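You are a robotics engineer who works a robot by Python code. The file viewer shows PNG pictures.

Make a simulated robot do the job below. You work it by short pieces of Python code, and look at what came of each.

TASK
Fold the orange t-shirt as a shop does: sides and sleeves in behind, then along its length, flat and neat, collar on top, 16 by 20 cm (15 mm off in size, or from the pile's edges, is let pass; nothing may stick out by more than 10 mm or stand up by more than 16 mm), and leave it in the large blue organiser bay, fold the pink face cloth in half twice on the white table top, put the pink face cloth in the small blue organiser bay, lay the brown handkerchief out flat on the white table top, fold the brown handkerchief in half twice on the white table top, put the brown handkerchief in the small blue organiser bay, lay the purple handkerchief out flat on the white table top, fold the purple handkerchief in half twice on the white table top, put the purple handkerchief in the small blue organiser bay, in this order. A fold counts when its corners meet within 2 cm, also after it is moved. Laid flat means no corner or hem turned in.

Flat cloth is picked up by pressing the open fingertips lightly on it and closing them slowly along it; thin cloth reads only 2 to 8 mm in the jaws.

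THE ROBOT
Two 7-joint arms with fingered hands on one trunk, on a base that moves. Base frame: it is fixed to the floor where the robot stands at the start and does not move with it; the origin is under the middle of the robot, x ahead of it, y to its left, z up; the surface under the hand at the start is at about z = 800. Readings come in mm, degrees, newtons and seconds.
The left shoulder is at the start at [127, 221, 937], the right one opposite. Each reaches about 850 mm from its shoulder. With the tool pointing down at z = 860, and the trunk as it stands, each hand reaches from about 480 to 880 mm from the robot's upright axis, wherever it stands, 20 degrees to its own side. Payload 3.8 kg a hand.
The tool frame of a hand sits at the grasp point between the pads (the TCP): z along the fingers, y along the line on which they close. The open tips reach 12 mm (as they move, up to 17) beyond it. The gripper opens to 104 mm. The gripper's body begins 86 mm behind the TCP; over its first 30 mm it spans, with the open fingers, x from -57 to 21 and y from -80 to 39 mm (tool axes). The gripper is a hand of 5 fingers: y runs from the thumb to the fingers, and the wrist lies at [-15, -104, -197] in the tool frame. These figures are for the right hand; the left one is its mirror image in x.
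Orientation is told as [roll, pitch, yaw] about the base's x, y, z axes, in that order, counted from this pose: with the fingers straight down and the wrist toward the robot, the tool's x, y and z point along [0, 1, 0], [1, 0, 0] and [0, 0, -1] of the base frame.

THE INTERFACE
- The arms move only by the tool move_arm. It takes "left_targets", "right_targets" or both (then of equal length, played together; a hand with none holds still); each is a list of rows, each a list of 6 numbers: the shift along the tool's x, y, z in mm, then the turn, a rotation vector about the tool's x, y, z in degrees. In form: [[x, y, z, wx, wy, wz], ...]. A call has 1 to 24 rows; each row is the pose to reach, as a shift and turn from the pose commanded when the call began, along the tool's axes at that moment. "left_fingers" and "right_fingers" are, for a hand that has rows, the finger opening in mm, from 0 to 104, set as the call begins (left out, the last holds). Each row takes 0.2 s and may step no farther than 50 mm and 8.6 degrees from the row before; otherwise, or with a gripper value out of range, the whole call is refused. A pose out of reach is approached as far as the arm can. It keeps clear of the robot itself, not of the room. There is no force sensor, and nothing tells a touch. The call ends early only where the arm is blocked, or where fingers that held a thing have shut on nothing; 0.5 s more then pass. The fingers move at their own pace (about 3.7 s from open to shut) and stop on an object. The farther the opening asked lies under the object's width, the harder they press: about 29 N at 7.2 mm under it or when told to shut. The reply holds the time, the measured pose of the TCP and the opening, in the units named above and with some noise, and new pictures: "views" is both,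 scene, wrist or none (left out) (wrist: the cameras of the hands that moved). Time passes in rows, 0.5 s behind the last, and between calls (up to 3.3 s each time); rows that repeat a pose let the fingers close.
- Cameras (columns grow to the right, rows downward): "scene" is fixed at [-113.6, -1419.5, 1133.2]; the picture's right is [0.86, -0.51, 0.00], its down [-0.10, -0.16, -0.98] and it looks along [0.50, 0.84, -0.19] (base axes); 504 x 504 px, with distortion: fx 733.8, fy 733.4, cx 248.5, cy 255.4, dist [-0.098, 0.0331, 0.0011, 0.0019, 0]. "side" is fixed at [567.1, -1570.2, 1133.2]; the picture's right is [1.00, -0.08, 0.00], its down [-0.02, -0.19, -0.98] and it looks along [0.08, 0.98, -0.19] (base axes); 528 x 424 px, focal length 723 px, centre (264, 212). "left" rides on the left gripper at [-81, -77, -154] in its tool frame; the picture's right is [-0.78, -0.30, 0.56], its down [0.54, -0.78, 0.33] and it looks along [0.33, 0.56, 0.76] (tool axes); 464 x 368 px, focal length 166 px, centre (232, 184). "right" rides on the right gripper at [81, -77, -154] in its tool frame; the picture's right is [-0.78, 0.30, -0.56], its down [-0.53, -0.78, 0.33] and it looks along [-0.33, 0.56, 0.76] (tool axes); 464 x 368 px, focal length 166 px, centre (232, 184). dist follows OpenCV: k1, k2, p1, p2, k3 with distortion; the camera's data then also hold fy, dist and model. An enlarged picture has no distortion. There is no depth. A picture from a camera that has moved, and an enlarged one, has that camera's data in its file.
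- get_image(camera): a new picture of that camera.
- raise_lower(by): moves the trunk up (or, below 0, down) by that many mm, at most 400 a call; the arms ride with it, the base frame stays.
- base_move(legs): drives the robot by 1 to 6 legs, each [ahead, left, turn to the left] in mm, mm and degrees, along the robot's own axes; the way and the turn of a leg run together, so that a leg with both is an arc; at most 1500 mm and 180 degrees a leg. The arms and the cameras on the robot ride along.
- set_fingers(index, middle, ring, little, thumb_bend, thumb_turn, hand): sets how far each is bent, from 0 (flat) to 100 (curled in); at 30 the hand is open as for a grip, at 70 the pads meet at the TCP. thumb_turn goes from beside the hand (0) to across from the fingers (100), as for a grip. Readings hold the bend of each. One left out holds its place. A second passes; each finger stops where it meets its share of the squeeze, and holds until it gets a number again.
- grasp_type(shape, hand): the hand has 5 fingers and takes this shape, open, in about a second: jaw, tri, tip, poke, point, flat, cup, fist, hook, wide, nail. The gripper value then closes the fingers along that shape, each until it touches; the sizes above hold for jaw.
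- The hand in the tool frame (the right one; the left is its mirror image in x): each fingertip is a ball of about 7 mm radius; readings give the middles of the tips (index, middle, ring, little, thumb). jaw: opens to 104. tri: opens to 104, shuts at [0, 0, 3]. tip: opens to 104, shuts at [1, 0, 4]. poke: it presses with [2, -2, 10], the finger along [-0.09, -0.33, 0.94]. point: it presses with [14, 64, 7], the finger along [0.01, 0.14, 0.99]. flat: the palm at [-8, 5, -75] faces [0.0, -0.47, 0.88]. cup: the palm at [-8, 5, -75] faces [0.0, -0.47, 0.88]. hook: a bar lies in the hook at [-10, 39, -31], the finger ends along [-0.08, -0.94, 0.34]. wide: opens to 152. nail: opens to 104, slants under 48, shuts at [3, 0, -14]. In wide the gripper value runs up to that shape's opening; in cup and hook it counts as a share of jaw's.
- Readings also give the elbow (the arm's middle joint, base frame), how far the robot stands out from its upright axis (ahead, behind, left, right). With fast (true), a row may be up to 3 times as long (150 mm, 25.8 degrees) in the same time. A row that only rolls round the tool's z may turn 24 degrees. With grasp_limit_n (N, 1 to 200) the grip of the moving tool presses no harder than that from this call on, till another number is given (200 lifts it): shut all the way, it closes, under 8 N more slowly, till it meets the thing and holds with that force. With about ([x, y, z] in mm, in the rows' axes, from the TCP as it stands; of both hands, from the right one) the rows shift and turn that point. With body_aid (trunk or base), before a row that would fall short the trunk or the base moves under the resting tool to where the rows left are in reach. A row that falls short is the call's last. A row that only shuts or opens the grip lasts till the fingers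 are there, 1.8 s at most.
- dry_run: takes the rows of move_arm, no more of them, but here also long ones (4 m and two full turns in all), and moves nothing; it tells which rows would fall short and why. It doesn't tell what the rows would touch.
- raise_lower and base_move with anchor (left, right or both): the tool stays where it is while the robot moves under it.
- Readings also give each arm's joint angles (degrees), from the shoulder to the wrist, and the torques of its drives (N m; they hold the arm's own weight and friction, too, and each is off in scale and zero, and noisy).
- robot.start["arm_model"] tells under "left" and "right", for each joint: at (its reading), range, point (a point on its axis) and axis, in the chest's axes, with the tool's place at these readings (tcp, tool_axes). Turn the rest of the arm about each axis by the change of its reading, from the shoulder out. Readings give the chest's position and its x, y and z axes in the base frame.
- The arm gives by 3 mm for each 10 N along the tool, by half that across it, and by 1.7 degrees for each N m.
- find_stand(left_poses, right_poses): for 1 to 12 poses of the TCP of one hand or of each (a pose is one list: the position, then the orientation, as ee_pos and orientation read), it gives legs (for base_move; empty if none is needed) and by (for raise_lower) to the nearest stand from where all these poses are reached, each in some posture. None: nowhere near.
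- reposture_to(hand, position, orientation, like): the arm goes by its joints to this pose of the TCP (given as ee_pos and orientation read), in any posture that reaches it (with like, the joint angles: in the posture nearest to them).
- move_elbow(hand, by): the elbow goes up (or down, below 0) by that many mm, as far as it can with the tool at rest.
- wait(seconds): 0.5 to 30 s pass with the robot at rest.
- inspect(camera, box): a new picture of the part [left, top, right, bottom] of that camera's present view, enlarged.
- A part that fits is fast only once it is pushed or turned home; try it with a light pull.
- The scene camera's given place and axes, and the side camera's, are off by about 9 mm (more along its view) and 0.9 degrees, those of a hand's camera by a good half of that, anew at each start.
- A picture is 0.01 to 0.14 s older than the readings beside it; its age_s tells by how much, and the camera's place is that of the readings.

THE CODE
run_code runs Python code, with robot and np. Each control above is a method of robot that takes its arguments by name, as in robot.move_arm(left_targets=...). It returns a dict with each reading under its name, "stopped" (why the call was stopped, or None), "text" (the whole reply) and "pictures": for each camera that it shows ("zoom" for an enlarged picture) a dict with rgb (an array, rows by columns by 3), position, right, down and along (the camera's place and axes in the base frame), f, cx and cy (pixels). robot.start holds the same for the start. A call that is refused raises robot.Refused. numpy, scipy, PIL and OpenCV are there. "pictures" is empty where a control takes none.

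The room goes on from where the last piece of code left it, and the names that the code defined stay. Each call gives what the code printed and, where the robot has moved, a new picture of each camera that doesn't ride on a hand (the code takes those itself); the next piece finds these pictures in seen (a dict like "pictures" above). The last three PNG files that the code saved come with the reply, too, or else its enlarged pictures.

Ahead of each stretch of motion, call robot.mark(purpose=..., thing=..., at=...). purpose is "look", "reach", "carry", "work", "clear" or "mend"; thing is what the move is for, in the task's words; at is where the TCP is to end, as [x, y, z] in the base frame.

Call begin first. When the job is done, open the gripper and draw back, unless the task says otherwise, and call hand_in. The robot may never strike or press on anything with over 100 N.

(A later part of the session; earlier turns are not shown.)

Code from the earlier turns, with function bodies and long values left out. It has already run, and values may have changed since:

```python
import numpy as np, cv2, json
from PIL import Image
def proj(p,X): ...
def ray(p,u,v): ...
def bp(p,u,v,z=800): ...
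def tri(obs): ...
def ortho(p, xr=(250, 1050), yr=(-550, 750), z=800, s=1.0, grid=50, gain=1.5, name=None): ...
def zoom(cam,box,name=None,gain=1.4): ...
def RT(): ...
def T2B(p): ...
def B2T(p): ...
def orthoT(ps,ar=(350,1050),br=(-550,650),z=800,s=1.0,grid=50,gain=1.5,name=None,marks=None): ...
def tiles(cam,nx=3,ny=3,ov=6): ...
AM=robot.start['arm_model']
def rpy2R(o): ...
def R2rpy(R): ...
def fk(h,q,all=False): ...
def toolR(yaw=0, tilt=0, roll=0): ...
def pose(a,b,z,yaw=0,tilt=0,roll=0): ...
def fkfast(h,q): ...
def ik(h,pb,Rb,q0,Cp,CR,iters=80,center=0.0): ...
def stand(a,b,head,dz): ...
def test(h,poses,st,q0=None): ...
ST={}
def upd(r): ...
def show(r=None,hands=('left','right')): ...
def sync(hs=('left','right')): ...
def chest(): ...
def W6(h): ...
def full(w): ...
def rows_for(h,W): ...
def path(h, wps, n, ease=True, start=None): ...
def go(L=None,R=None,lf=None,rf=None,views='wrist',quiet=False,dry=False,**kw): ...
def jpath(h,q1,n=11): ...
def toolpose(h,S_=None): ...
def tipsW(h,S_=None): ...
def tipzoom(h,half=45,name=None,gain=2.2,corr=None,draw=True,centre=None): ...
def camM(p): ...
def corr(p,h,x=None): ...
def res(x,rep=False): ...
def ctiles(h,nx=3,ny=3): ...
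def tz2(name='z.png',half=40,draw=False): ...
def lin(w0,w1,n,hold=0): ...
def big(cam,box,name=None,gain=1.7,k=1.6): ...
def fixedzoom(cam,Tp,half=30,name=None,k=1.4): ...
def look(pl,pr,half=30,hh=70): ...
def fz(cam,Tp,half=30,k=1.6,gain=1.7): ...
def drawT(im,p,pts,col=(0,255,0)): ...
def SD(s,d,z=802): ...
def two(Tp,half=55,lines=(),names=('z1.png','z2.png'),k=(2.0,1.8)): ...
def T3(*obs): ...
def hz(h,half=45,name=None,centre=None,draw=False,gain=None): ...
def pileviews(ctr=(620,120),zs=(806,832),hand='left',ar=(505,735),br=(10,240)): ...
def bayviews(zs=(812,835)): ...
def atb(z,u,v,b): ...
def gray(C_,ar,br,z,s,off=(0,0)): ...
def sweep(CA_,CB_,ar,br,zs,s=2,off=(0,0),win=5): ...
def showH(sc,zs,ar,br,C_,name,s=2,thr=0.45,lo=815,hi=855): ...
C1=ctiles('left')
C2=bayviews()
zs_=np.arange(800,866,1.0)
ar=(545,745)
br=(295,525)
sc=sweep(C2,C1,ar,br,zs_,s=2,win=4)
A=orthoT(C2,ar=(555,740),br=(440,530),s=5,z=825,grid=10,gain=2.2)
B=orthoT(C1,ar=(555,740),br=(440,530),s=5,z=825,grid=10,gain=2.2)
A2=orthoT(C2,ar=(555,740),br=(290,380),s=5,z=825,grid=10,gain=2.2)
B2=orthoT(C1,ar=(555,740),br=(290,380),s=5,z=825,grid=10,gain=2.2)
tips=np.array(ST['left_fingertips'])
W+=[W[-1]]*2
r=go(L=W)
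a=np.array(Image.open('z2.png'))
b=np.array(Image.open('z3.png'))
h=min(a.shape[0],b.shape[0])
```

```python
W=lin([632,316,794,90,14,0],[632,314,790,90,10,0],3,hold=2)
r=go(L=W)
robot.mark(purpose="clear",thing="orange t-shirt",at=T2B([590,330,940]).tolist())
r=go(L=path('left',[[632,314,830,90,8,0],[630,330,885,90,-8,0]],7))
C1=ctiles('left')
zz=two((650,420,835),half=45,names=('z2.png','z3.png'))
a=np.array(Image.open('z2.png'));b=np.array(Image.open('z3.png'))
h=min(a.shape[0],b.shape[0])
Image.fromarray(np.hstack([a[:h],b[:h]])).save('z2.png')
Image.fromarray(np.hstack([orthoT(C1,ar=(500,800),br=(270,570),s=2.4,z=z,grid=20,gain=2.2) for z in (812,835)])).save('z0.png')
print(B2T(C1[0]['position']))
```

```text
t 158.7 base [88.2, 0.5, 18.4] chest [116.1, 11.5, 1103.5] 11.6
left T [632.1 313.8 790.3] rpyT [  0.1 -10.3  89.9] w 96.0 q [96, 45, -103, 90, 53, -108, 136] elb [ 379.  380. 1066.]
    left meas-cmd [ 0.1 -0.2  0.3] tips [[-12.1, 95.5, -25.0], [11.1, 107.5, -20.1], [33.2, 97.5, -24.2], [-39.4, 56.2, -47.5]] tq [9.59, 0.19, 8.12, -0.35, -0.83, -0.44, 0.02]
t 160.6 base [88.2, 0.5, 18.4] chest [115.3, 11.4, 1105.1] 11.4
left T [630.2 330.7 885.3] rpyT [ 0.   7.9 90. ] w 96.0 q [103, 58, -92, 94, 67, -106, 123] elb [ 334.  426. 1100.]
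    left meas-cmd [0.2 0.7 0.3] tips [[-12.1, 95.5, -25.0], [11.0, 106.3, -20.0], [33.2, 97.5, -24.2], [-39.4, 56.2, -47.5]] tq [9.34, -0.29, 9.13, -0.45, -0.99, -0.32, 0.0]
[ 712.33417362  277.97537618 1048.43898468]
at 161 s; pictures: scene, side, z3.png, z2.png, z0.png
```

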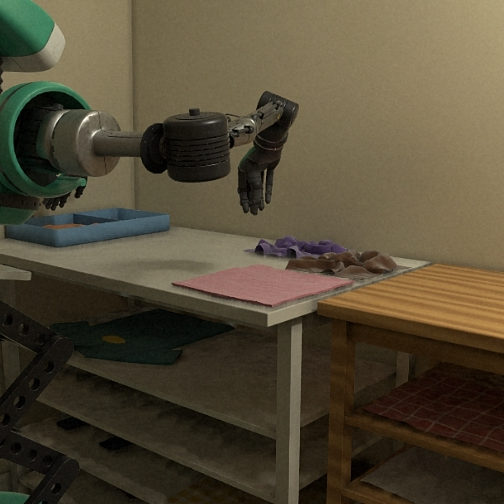

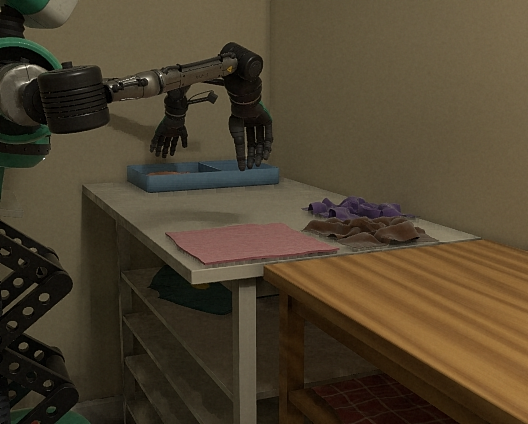

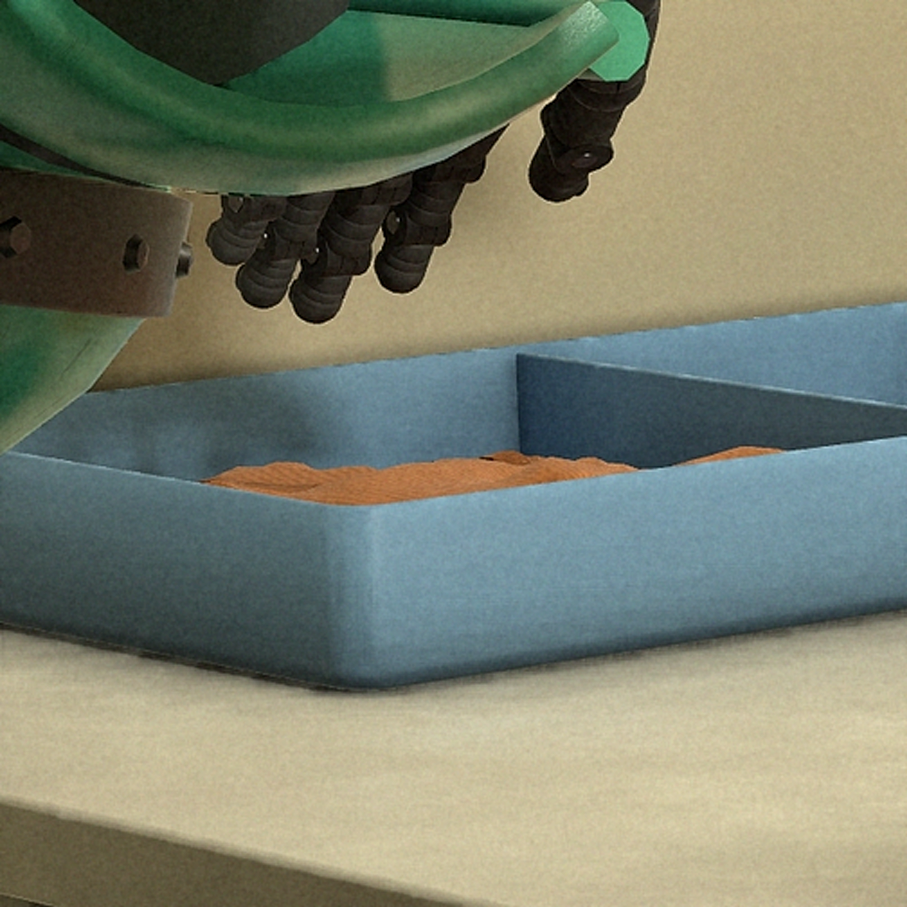

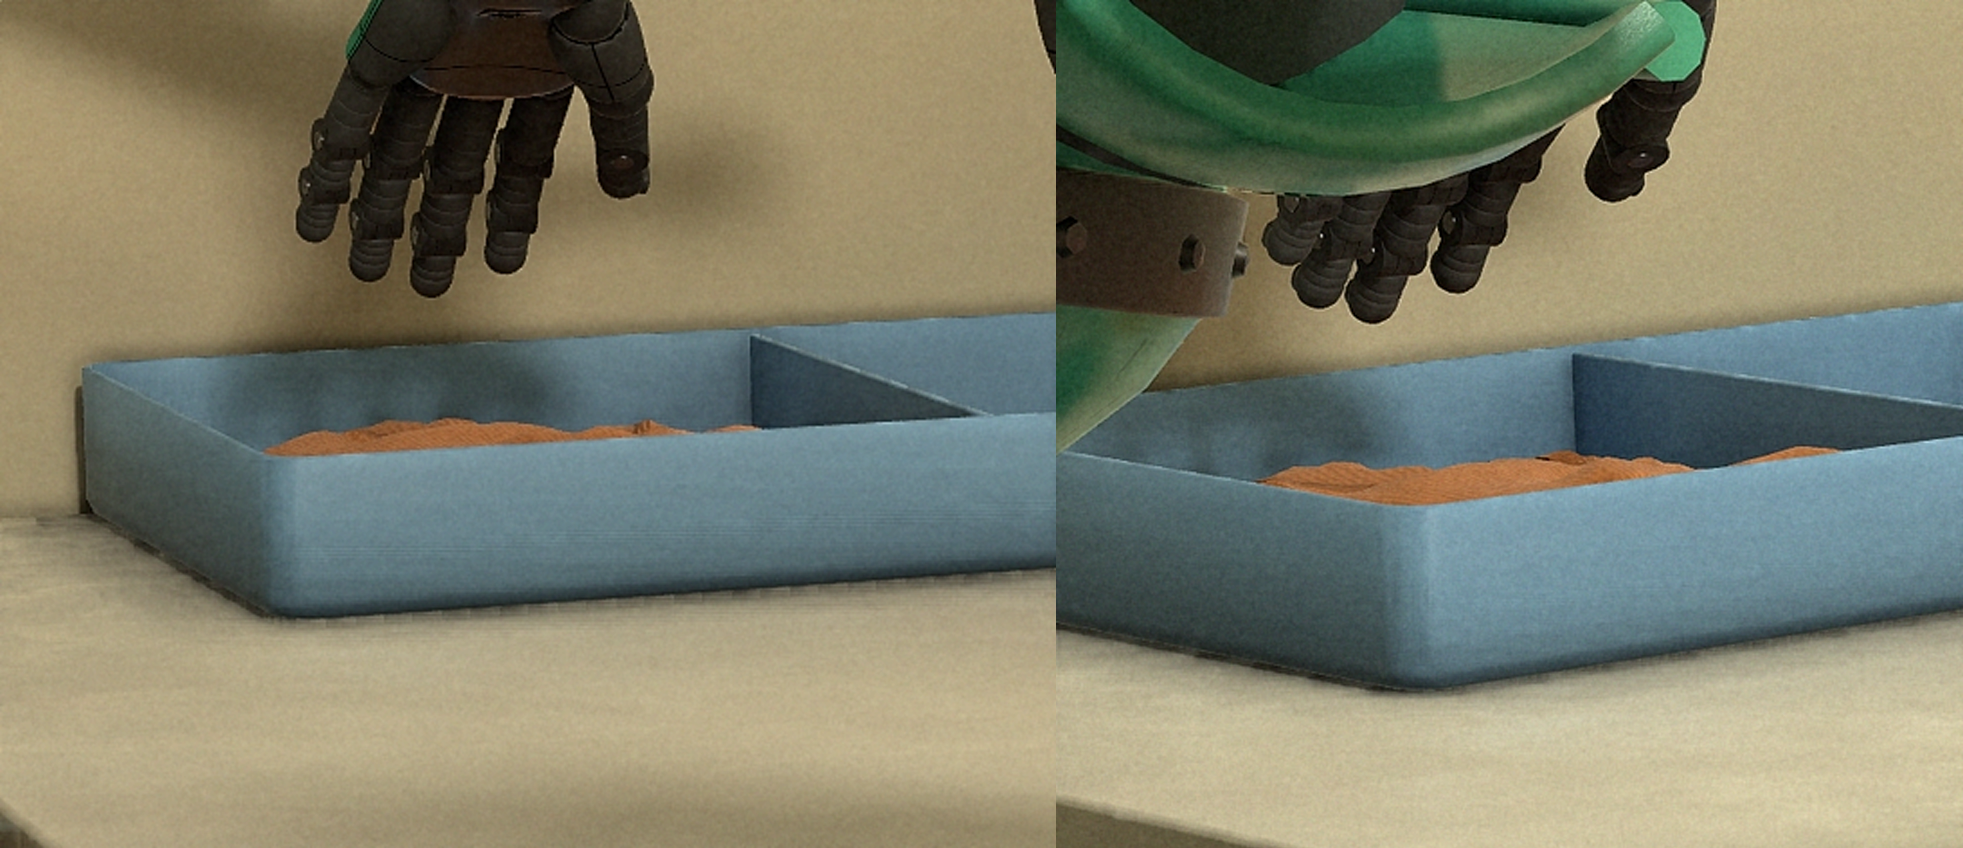

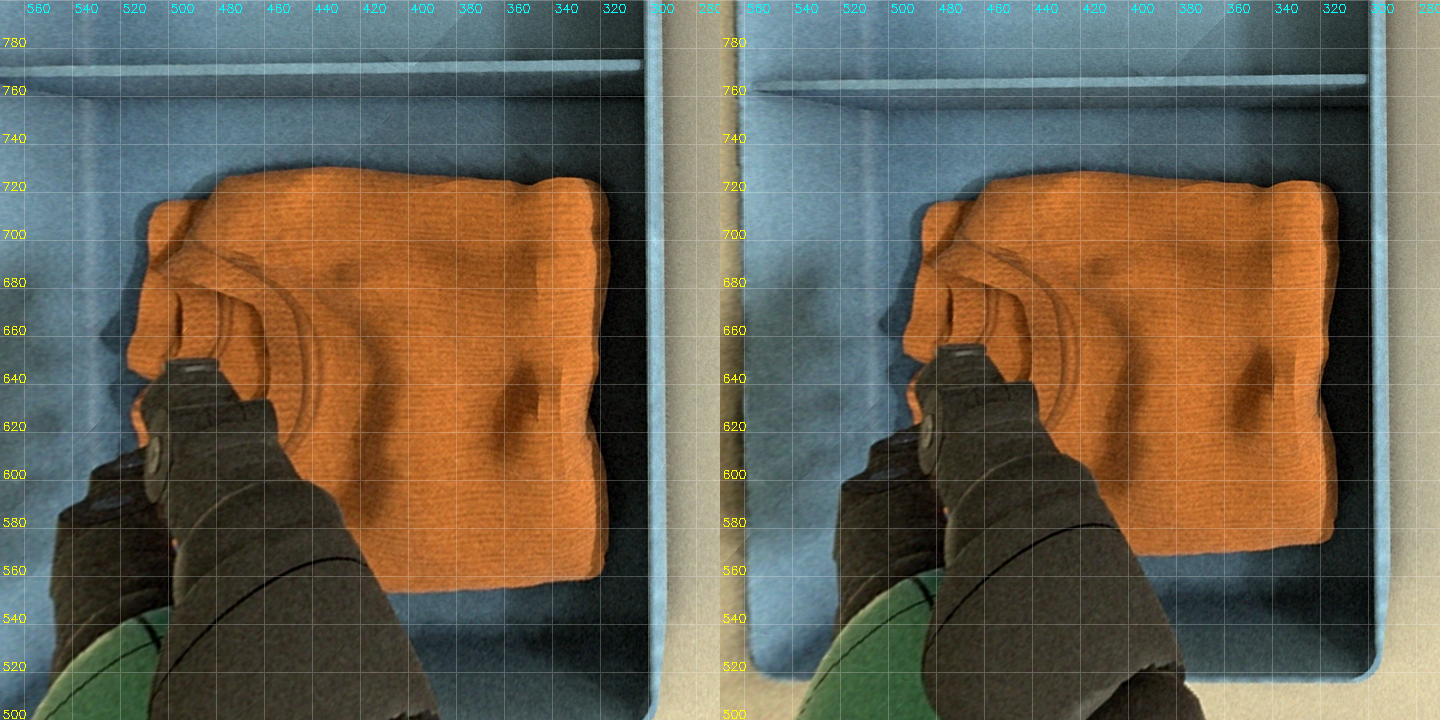

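```python
print(AM['left']['range'],AM['right']['range'])
def stand2(da,db):
    Cp,CR=chest(); return Cp+T2B([da,db,0])-T2B([0,0,0]),CR
for da,db in [(-60,-330),(-120,-350)]:
    st=stand2(da,db); print(da,db)
    for h,b in (('left',-270),('right',-498)):
        sg=1 if h=='left' else -1
        test(h,[pose(659,b,870),pose(644,b,812),pose(600,b,900,0,15),pose(540,b,900,0,30),pose(474,b,830,0,40),pose(420,b,850,0,40)],st,[90,45,-75,85,80,-70,10*sg])
    test('left',[pose(490,-470,812,-90,0),pose(490,-380,900,-90,25),pose(490,-300,830,-90,40),pose(490,-240,850,-90,40)],st,[90,45,-75,85,80,-70,-60])
    test('right',[pose(490,-290,812,90,0),pose(490,-380,900,90,25),pose(490,-465,830,90,40),pose(490,-520,850,90,40)],st,[90,45,-75,85,80,-70,-60])
CR_=ctiles('right')
orthoT(CR_,ar=(380,1020),br=(-560,-60),s=1.6,z=802,grid=50,gain=2.0,name='z1.png'); print(B2T(CR_[0]['position']))
```

```text
[[-66.0, 170.0], [-23.0, 147.0], [-147.0, 147.0], [2.0, 144.0], [-164.0, 164.0], [-115.0, 115.0], [-172.0, 172.0]] [[-66.0, 170.0], [-23.0, 147.0], [-147.0, 147.0], [2.0, 144.0], [-164.0, 164.0], [-115.0, 115.0], [-172.0, 172.0]]
-60 -330
l [ 659. -270.  870.] err 0 0 [ 91.  34. -82.  91.  50. -73.  61.] elbow [ 349.    2. 1056.]
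l [ 644. -270.  812.] err 0 0 [ 86.  35. -85.  93.  44. -69.  65.] elbow [ 341.    7. 1033.]
l [ 600. -270.  900.] err 0 0 [ 90.  45. -84. 117.  32. -77.  77.] elbow [ 318.   48. 1056.]
l [ 540. -270.  900.] err 0 0 [ 85.  50. -91. 135.   6. -85.  90.] elbow [ 295.   69. 1039.]
l [ 474. -270.  830.] err 0 0 [  73.   49. -107.  138.  -28.  -93.  101.] elbow [276.  66. 989.]
l [ 420. -270.  850.] err 15 4 [  81.   40. -120.  142.  -29. -111.  106.] elbow [315.  30. 999.]
r [ 659. -498.  870.] err 0 0 [ 89.  41. -78.  93.  51. -71.  55.] elbow [ 325. -748. 1050.]
r [ 644. -498.  812.] err 0 0 [ 83.  42. -81.  95.  45. -66.  59.] elbow [ 315. -754. 1029.]
r [ 600. -498.  900.] err 0 0 [ 86.  53. -79. 119.  33. -72.  71.] elbow [ 281. -796. 1050.]
r [ 540. -498.  900.] err 0 0 [ 79.  62. -84. 138.   6. -76.  86.] elbow [ 241. -823. 1037.]
r [ 474. -498.  830.] err 0 0 [ 63.  63. -98. 141. -33. -81.  99.] elbow [ 210. -827.  997.]
r [ 420. -498.  850.] err 29 7 [  58.   58. -105.  142.  -47.  -94.  100.] elbow [ 215. -811.  970.]
l [ 490. -470.  812.] err 0 0 [ 79.  19. -77.  90.  83. -60. -25.] elbow [360. -71. 994.]
l [ 490. -380.  900.] err 0 0 [ 68.  43. -60. 106. 109. -52. -46.] elbow [293.  44. 981.]
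l [ 490. -300.  830.] err 0 0 [ 45.  51. -48.  98. 133. -55. -83.] elbow [223.  75. 940.]
l [ 490. -240.  850.] err 0 0 [ 43.  58. -43.  97. 139. -62. -86.] elbow [205.  99. 961.]
r [ 490. -290.  812.] err 0 0 [ 78.  26. -77.  95.  86. -61. -28.] elbow [ 345. -682.  994.]
r [ 490. -380.  900.] err 0 0 [ 67.  49. -58. 106. 115. -55. -53.] elbow [ 270. -784.  990.]
r [ 490. -465.  830.] err 0 0 [ 45.  55. -48.  95. 139. -61. -88.] elbow [ 208. -807.  956.]
r [ 490. -520.  850.] err 0 0 [ 45.  61. -44.  93. 144. -67. -90.] elbow [ 193. -825.  976.]
-120 -350
l [ 659. -270.  870.] err 0 0 [ 92.  28. -81.  74.  54. -67.  50.] elbow [ 302.  -44. 1060.]
l [ 644. -270.  812.] err 0 0 [ 87.  30. -84.  77.  49. -62.  55.] elbow [ 294.  -37. 1036.]
l [ 600. -270.  900.] err 0 0 [ 91.  43. -83. 104.  35. -69.  70.] elbow [ 265.   19. 1058.]
l [ 540. -270.  900.] err 0 0 [ 85.  51. -88. 125.   9. -74.  86.] elbow [ 233.   52. 1041.]
l [ 474. -270.  830.] err 0 0 [ 72.  53. -99. 131. -23. -81. 100.] elbow [206.  58. 996.]
l [ 420. -270.  850.] err 0 0 [  71.   56. -101.  141.  -26.  -89.   98.] elbow [194.  68. 997.]
r [ 659. -498.  870.] err 0 0 [ 91.  29. -79.  74.  53. -67.  48.] elbow [ 295. -716. 1054.]
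r [ 644. -498.  812.] err 0 0 [ 86.  31. -81.  77.  48. -62.  53.] elbow [ 287. -724. 1030.]
r [ 600. -498.  900.] err 0 0 [ 89.  44. -81. 104.  34. -68.  68.] elbow [ 256. -780. 1052.]
r [ 540. -498.  900.] err 0 0 [ 82.  53. -85. 125.   9. -72.  84.] elbow [ 219. -814. 1035.]
r [ 474. -498.  830.] err 0 0 [ 69.  55. -95. 131. -25. -78.  98.] elbow [ 187. -823.  993.]
r [ 420. -498.  850.] err 0 0 [ 67.  59. -97. 142. -28. -85.  96.] elbow [ 172. -834.  995.]
l [ 490. -470.  812.] err 0 0 [ 80.  16. -75.  77.  90. -63. -37.] elbow [ 305. -104. 1000.]
l [ 490. -380.  900.] err 0 0 [ 70.  38. -57.  91. 113. -60. -55.] elbow [252.   2. 982.]
l [ 490. -300.  830.] err 0 0 [ 52.  43. -46.  81. 132. -65. -85.] elbow [198.  25. 936.]
l [ 490. -240.  850.] err 0 0 [ 52.  48. -43.  80. 135. -72. -86.] elbow [186.  47. 952.]
r [ 490. -290.  812.] err 0 0 [ 80.  16. -75.  76.  90. -63. -38.] elbow [ 302. -653. 1000.]
r [ 490. -380.  900.] err 0 0 [ 70.  37. -57.  90. 113. -61. -56.] elbow [ 248. -757.  982.]
r [ 490. -465.  830.] err 0 0 [ 52.  42. -46.  80. 132. -67. -86.] elbow [ 195. -781.  937.]
r [ 490. -520.  850.] err 0 0 [ 53.  48. -43.  78. 135. -73. -86.] elbow [ 184. -801.  952.]
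[ 449.48369391 -366.37666088 1108.10764007]
at 161 s; pictures: z1.png
```

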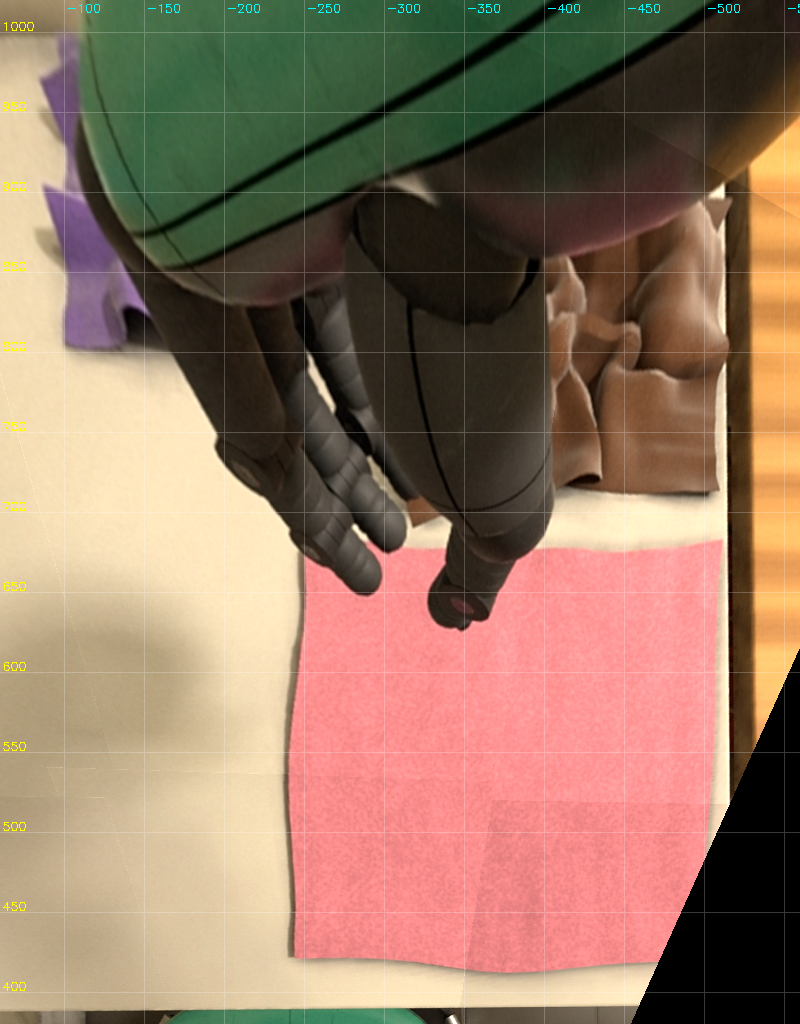

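```python
robot.mark(purpose="reach",thing="pink face cloth",at=T2B([659,-270,860]).tolist())
r=robot.base_move(legs=[[-116,-351,0.6]]); show(r); sync(); print(r['text'][:300])
print(B2T([ST['robot x, y, heading'][0],ST['robot x, y, heading'][1],0]))
r=robot.grasp_type(shape='jaw',hand='left'); show(r); print(W6('left'),W6('right'))
```

```text
t 163.8 base [94.9, -360.9, 18.7] chest [119.2, -352.9, 1104.9] 11.4
left T [513.2 -12.6 885.3] rpyT [ 0.   7.7 90.3] w 96.0 q [103, 58, -92, 94, 66, -106, 123] elb [ 216.   81. 1100.]
right T [ 447.  -682.7  949.7] rpyT [-0.2 -0.2 60.1] w 16.2 q [82, 83, -62, 107, 113, -70, -39] elb [  98. -880. 1091.]
clock: 163.8
left_ee_pos: [489.3, 155.2, 885.3]
left_orientation: [0.0, 7.7, 109.3]
left_width: 96.0
left_shape: flat
left_bend: [0.0, 0.0, 0.0, 0.0, 70.0, 0.0]
left_fingertips: [[-12.1, 95.5, -25.0], [11.0, 106.3, -20.0], [33.2, 97.5, -24.2], [55.2, 74.6, -35.7], [-39.4, 56.2, -47.5]]
left_joint an
[ -27.76783412 -372.13407179    0.        ]
t 164.7 base [94.9, -360.9, 18.7] chest [119.1, -352.1, 1105.1] 11.4
left T [513.3 -12.1 884.8] rpyT [-0.   7.8 90.3] w 99.7 q [103, 58, -92, 94, 66, -106, 123] elb [ 216.   82. 1100.]
right T [ 447.3 -682.   949.9] rpyT [-0.2 -0.2 60.1] w 16.2 q [82, 83, -62, 107, 113, -70, -39] elb [  98. -880. 1091.]
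[513.17041661 -12.55601504 885.3         90.3         -7.7
   0.        ] [ 4.46980852e+02 -6.82718191e+02  9.49700000e+02  6.01000000e+01
  2.00000000e-01 -2.00000000e-01]
at 165 s; pictures: scene, side
```

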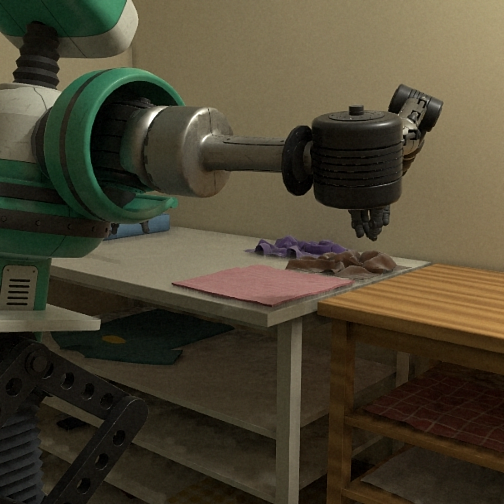

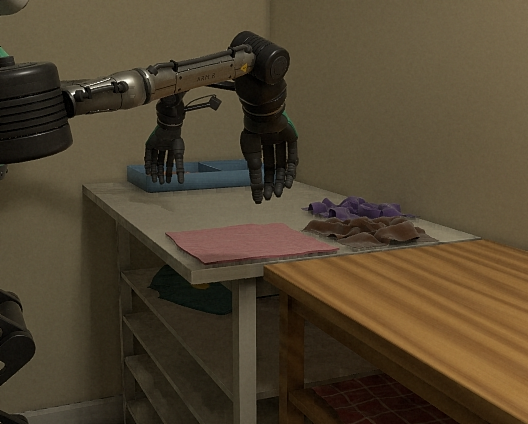

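```python
L=path('left',[[600,-200,885,20,0,0],[657,-266,848,-4,1,0]],17)
R=path('right',[[590,-540,900,18,0,0],[657,-494,845,4,1,0]],17)
r=go(L,R,dry=True)
```

```text
every row is in reach
left fingertips at the last pose, as now bent (base frame): [[766.0, -28.0, 846.0], [762.0, -12.0, 845.0], [758.0, 6.0, 849.0], [751.0, 19.0, 868.0], [651.0, -52.0, 846.0]]
right fingertips at the last pose, as now bent (base frame): [[793.0, -241.0, 842.0], [800.0, -257.0, 842.0], [806.0, -272.0, 846.0], [815.0, -284.0, 858.0], [767.0, -259.0, 842.0]]
at 167 s; pictures: scene, side
```

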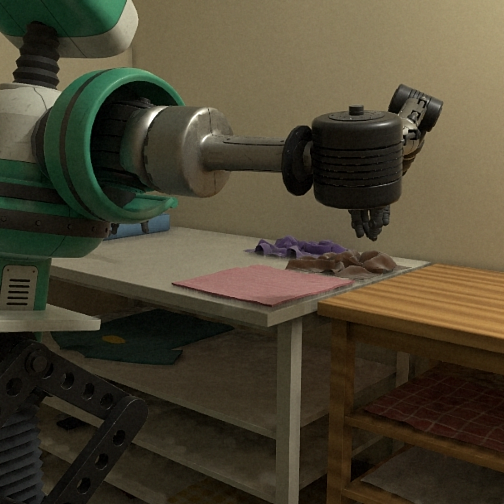

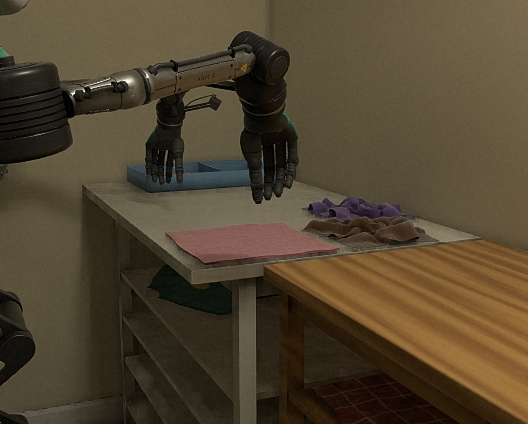

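```python
r=go(L,R,lf=30,rf=30)
CL=ctiles('left');CR_=ctiles('right')
a=orthoT(CL,ar=(390,740),br=(-540,-200),s=2.2,z=806,grid=20,gain=2.0)
b=orthoT(CR_,ar=(390,740),br=(-540,-200),s=2.2,z=803,grid=20,gain=1.7)
Image.fromarray(np.hstack([a,b])).save('z1.png'); print(B2T(CL[0]['position']),B2T(CR_[0]['position']))
tz2('z2.png',half=55)
```

```text
t 173.0 base [94.9, -360.9, 18.7] chest [118.9, -352.0, 1105.4] 11.4
left T [ 657.4 -265.1  848. ] rpyT [ 0.1 -1.  -4.2] w 30.9 q [98, 30, -94, 76, 59, -57, 52] elb [ 303.  -28. 1080.]
right T [ 657.6 -493.1  845.3] rpyT [-0.1 -0.9  3.9] w 29.6 q [86, 31, -76, 77, 50, -64, 45] elb [ 294. -720. 1033.]
    left meas-cmd [ 0.4  0.9 -0. ] tips [[-5.8, 21.7, 4.0], [10.4, 21.0, 4.1], [28.5, 22.8, 0.4], [-0.6, -22.4, 3.0]] tq [11.59, 0.16, 10.06, -0.24, -0.64, 0.44, 0.01]
    right meas-cmd [0.6 0.9 0.3] tips [[5.9, 21.4, 4.1], [-11.2, 22.0, 4.2], [-26.6, 22.0, 0.2], [0.6, -23.4, 2.9]] tq [15.26, 2.03, 10.06, 3.28, -0.56, 0.58, 0.11]
[ 575.30587301 -340.65617283 1000.80331718] [ 571.45780781 -416.66143739 1002.6970331 ]
at 173 s; pictures: scene, side, z1.png, z2.png
```

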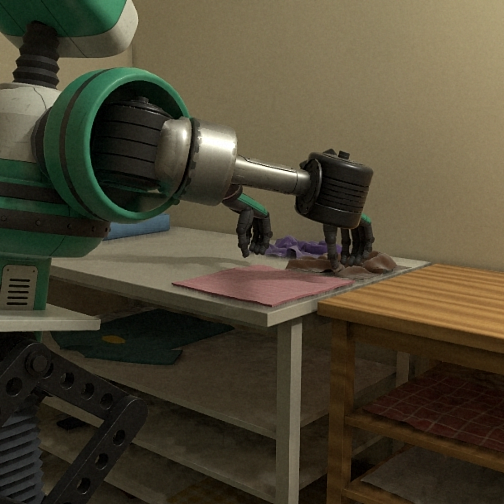

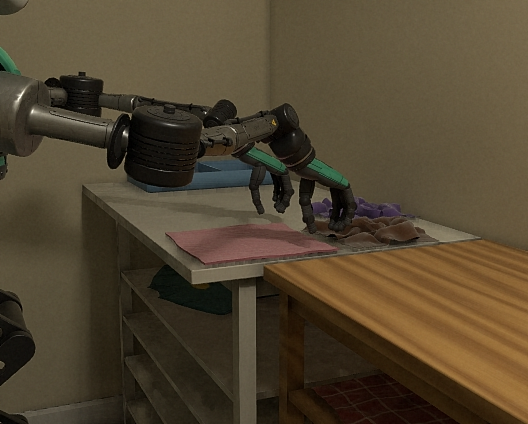

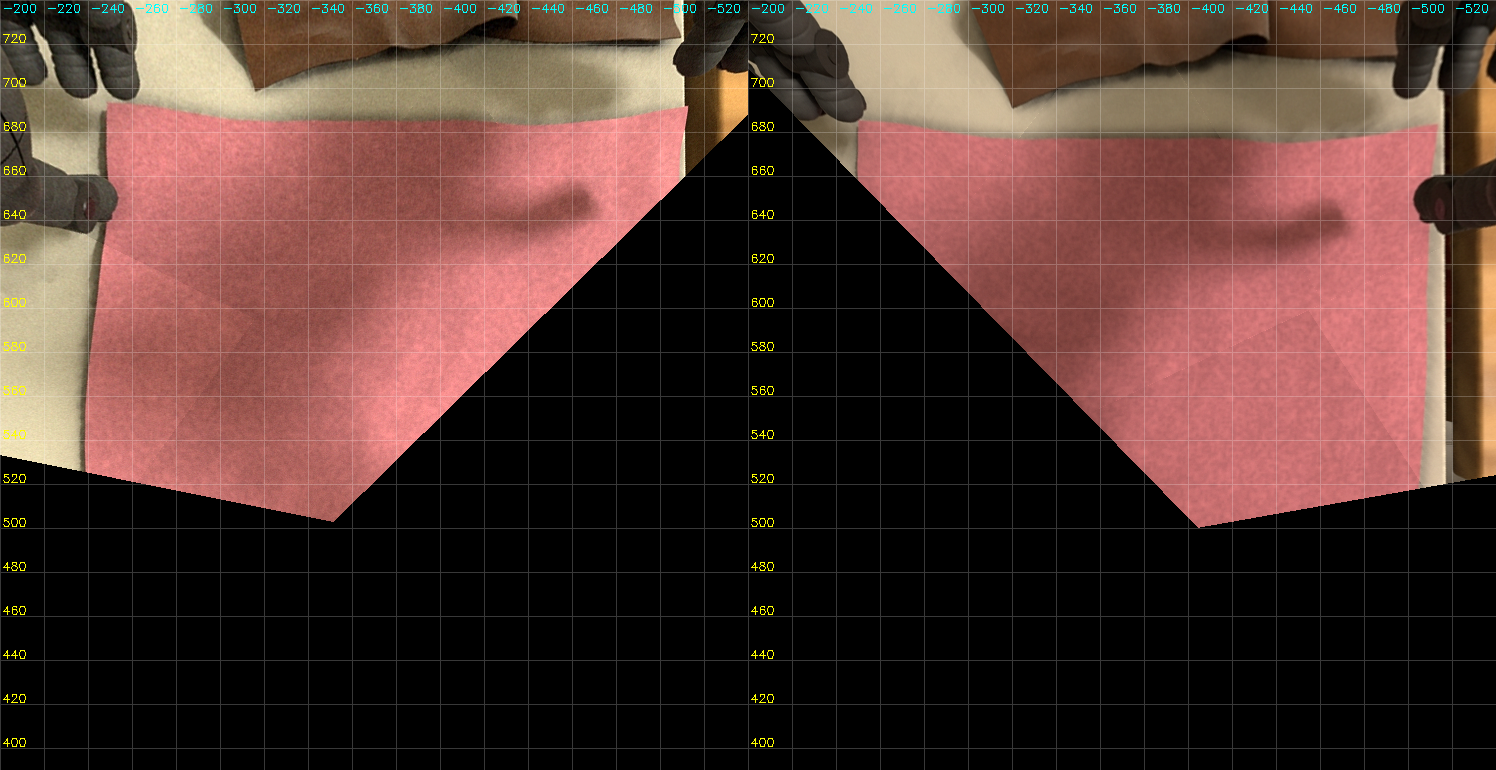

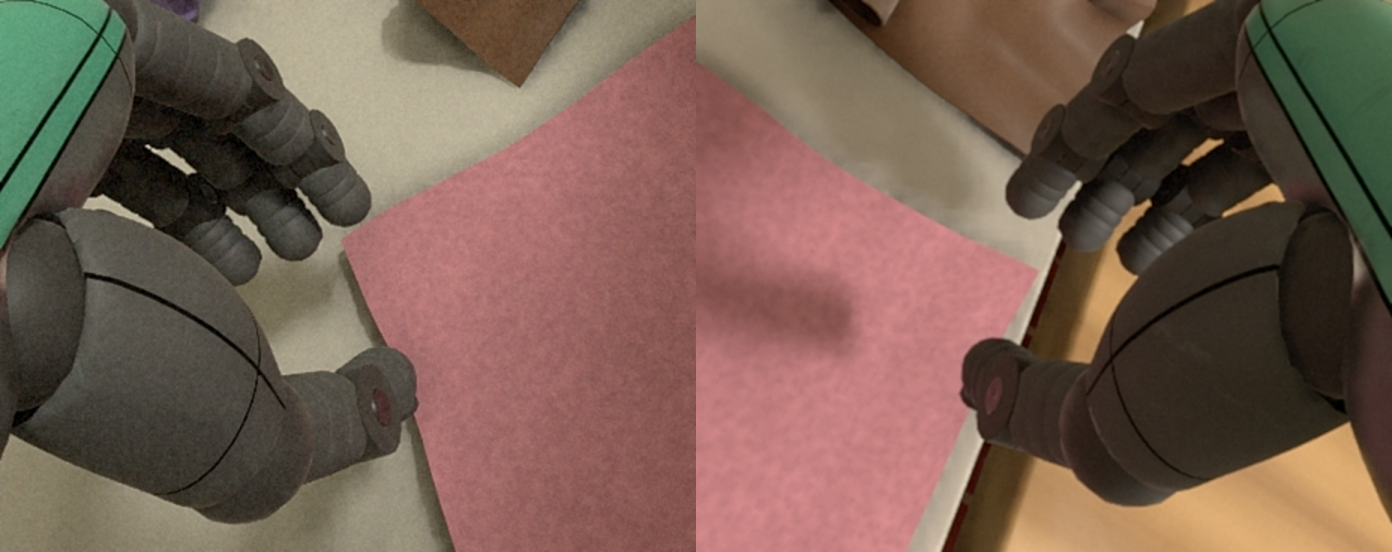

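```python
L=path('left',[[662,-266,830,-4,1,0],[663,-266,813,-4,1,0]],6)
R=path('right',[[654,-496,828,4,1,0],[653,-496,811,4,1,0]],6)
r=go(L,R)
tz2('z2.png',half=40)
```

```text
t 174.6 base [94.8, -360.9, 18.7] chest [118.0, -352.8, 1105.4] 11.4
left T [ 663.3 -265.4  818.5] rpyT [ 0.  -1.2 -4.1] w 30.6 q [96, 28, -96, 73, 58, -54, 53] elb [ 306.  -36. 1070.]
right T [ 652.6 -495.4  812.2] rpyT [-0.1 -1.   4. ] w 29.8 q [83, 32, -78, 77, 48, -61, 47] elb [ 290. -723. 1022.]
    left meas-cmd [0.3 0.6 5.5] tips [[-5.8, 21.7, 4.0], [10.4, 21.0, 4.1], [28.5, 22.8, 0.4], [-0.6, -22.4, 3.0]] tq [8.81, 0.49, 5.71, 0.14, -0.15, -0.03, -0.01]
    right meas-cmd [-0.4  0.6  1.2] tips [[5.9, 21.4, 4.1], [-11.2, 22.0, 4.2], [-26.6, 22.0, 0.2], [0.6, -23.4, 2.9]] tq [14.18, 1.6, 9.25, 2.72, -0.31, 0.32, -0.01]
at 175 s; pictures: scene, side, z2.png
```

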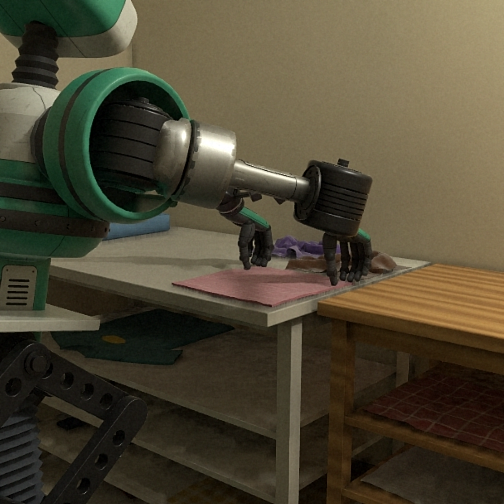

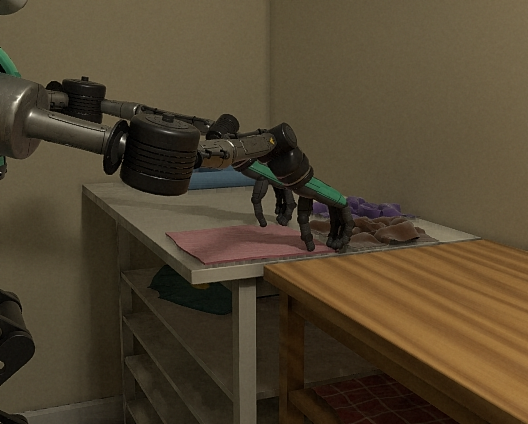

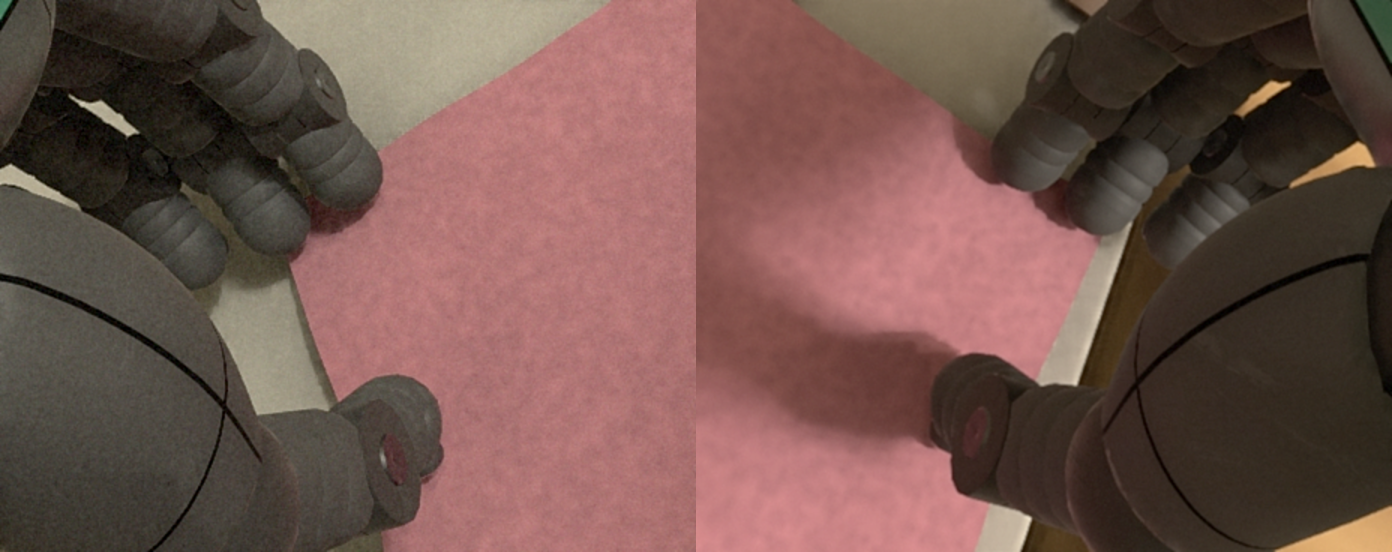

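```python
L=lin([663,-266,815.5,-4,1,0],[648,-265,816,-4,1,0],6,hold=2)
R=lin([653,-496,810,4,1,0],[638,-497,810,4,1,0],6,hold=2)
r=go(L,R,lf=0,rf=0)
robot.mark(purpose="work",thing="pink face cloth",at=T2B([480,-260,835]).tolist())
L=path('left',[[644,-265,830,-4,2,0],[634,-264,855,-4,8,0]],4,ease=False)
R=path('right',[[634,-497,824,4,2,0],[624,-496,849,4,8,0]],4,ease=False)
r=go(L,R)
tz2('z2.png',half=55)
zz=two((580,-380,840),half=60,names=('z0.png','z1.png'))
```

```text
t 176.7 base [94.8, -360.9, 18.7] chest [118.3, -352.8, 1105.2] 11.4
left T [ 648.1 -264.9  819.4] rpyT [ 0.  -1.2 -4.2] w 0.0 q [96, 31, -96, 78, 56, -55, 56] elb [ 300.  -24. 1070.]
right T [ 638.  -496.5  812.5] rpyT [-0.  -1.1  3.9] w 0.0 q [83, 34, -78, 82, 47, -62, 49] elb [ 282. -734. 1020.]
    left meas-cmd [0.1 0.1 3.4] tips [[-5.8, 5.9, 4.0], [12.8, 2.6, 3.0], [28.1, -0.1, 1.6], [0.8, -8.1, 3.0]] tq [9.71, 0.68, 7.25, -0.33, -0.6, 0.03, -0.06]
    right meas-cmd [0.  0.5 2.5] tips [[7.2, 4.3, 4.9], [-13.3, 1.0, 4.3], [-27.1, 0.0, 0.8], [0.1, -8.2, 4.0]] tq [12.63, 2.29, 8.3, 1.51, -0.19, 0.2, -0.07]
t 178.0 base [94.8, -360.9, 18.7] chest [118.8, -352.1, 1105.1] 11.4
left T [ 633.8 -263.6  855.7] rpyT [-0.1 -7.9 -4.2] w 0.0 q [98, 38, -95, 90, 48, -57, 64] elb [ 286.    4. 1080.]
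right T [ 623.6 -495.5  849.9] rpyT [ 0.1 -8.1  3.8] w 0.0 q [82, 40, -76, 94, 40, -63, 56] elb [ 267. -759. 1025.]
    left meas-cmd [-0.2  0.4  0.7] tips [[-6.6, 5.8, 4.5], [7.7, 2.5, 3.5], [28.1, -0.1, 1.6], [-1.0, -8.2, 4.4]] tq [11.16, 0.09, 10.25, -0.14, -0.86, 0.12, -0.03]
    right meas-cmd [-0.4  0.5  0.9] tips [[7.2, 4.3, 4.9], [-13.4, 0.3, 4.3], [-27.1, 0.0, 0.8], [0.1, -8.2, 4.0]] tq [13.53, 1.93, 10.15, 1.61, -0.68, 0.52, 0.03]
at 178 s; pictures: scene, side, z2.png, z0.png, z1.png
```

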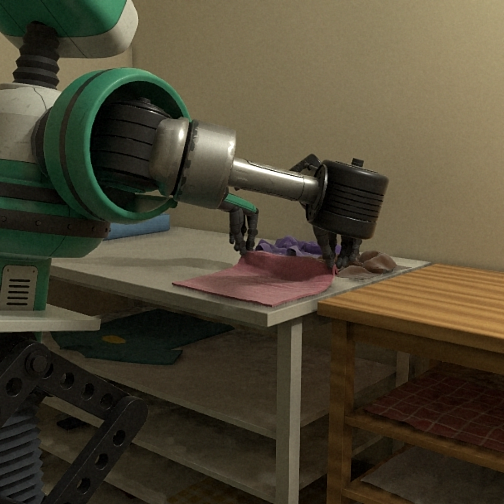

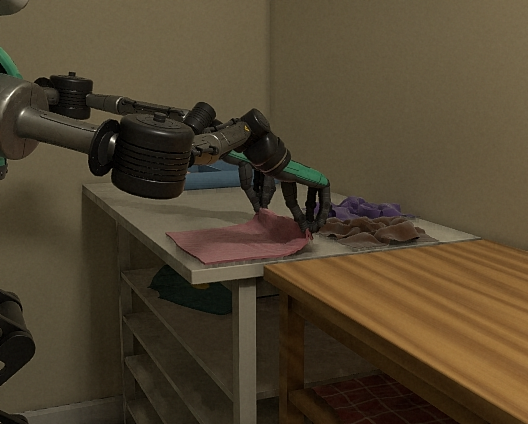

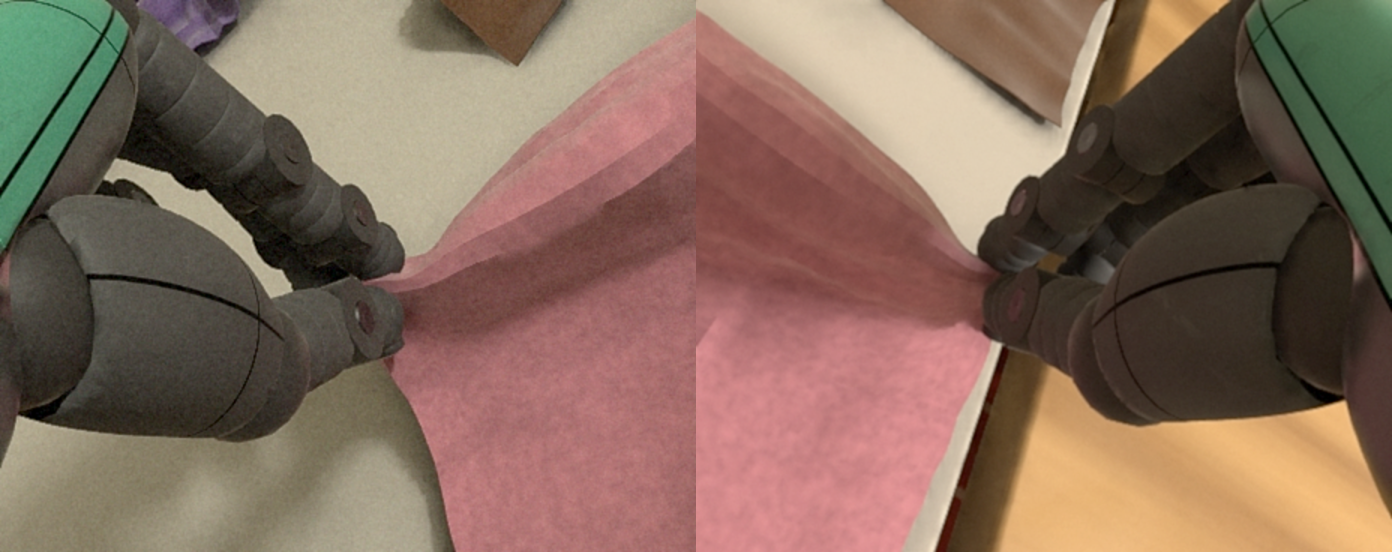

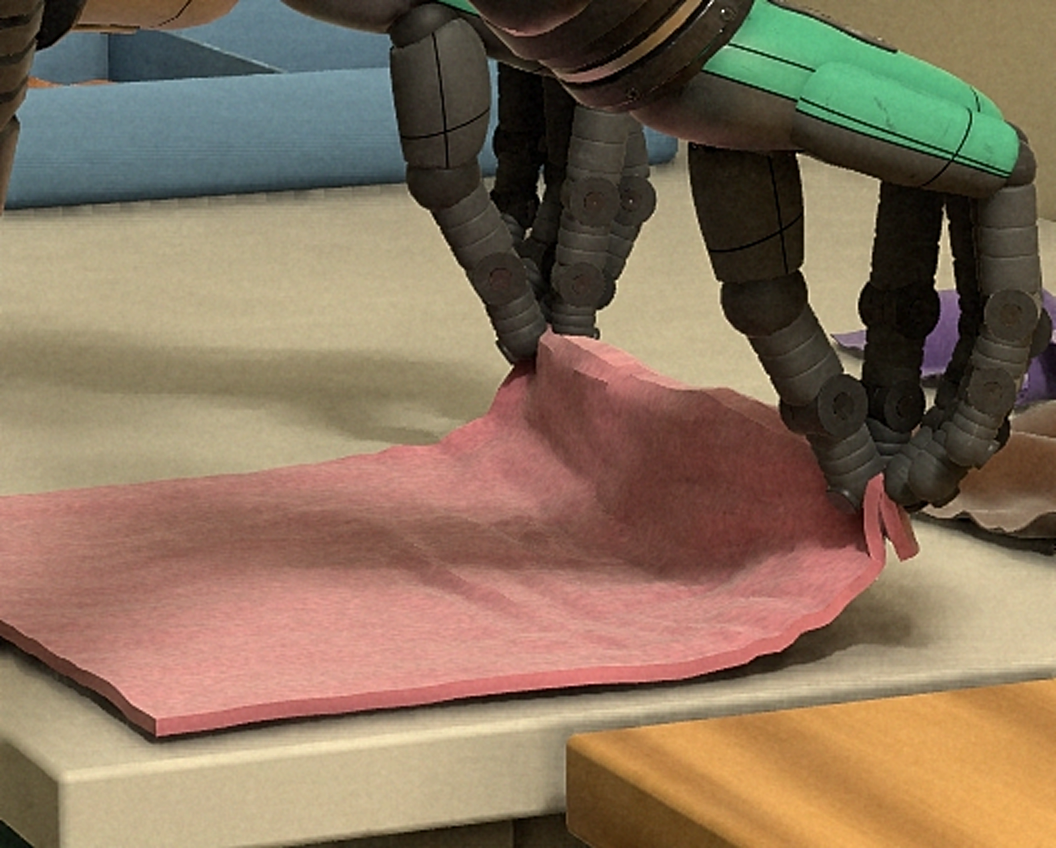

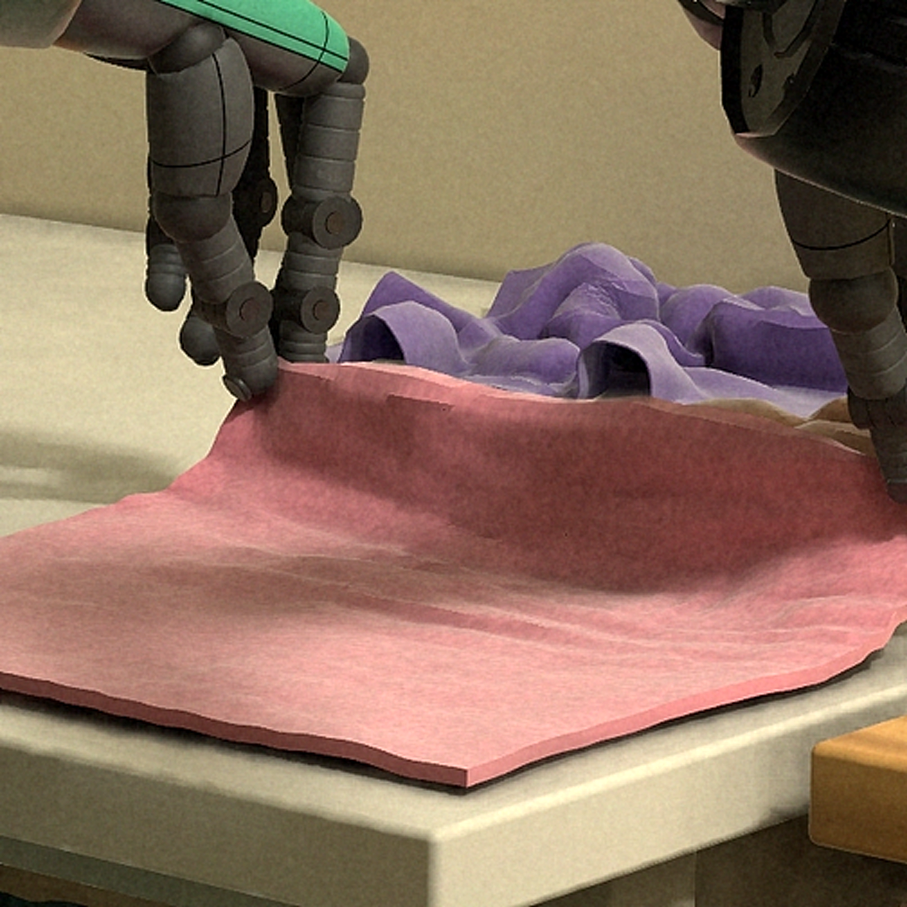

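```python
R=path('right',[[590,-494,884,4,17,0],[540,-491,892,4,28,0],[490,-488,866,4,37,0],[460,-486,832,4,40,0]],14)
L=path('left',[[599,-263,890,-4,17,0],[549,-261,898,-4,28,0],[499,-259,872,-4,37,0],[469,-258,838,-4,40,0]],14)
r=go(L,R)
tz2('z2.png',half=70)
zz=two((480,-400,820),half=55,names=('z0.png','z1.png'))
```

```text
t 181.3 base [94.9, -360.9, 18.7] chest [119.0, -352.0, 1104.9] 11.5
left T [ 468.3 -257.6  838. ] rpyT [  0.  -39.9  -4.2] w 0.0 q [81, 57, -108, 135, -23, -77, 103] elb [ 204.   80. 1026.]
right T [ 460.  -485.3  832.4] rpyT [ -0.2 -39.8   4.1] w 0.0 q [60, 58, -88, 135, -28, -74, 94] elb [ 170. -826.  980.]
    left meas-cmd [-0.7  0.4  0. ] tips [[-6.6, 5.8, 4.5], [7.7, 2.5, 3.5], [28.1, -0.1, 1.6], [-1.0, -8.2, 4.4]] tq [6.94, 1.46, 7.84, 2.22, -1.52, -0.14, -0.02]
    right meas-cmd [-0.   0.7  0.4] tips [[7.2, 4.3, 4.9], [-12.5, 0.7, 3.6], [-27.1, 0.0, 0.8], [-0.6, -8.6, 3.8]] tq [7.49, 2.94, 7.67, 5.41, -1.38, 0.07, 0.12]
at 181 s; pictures: scene, side, z2.png, z0.png, z1.png
```

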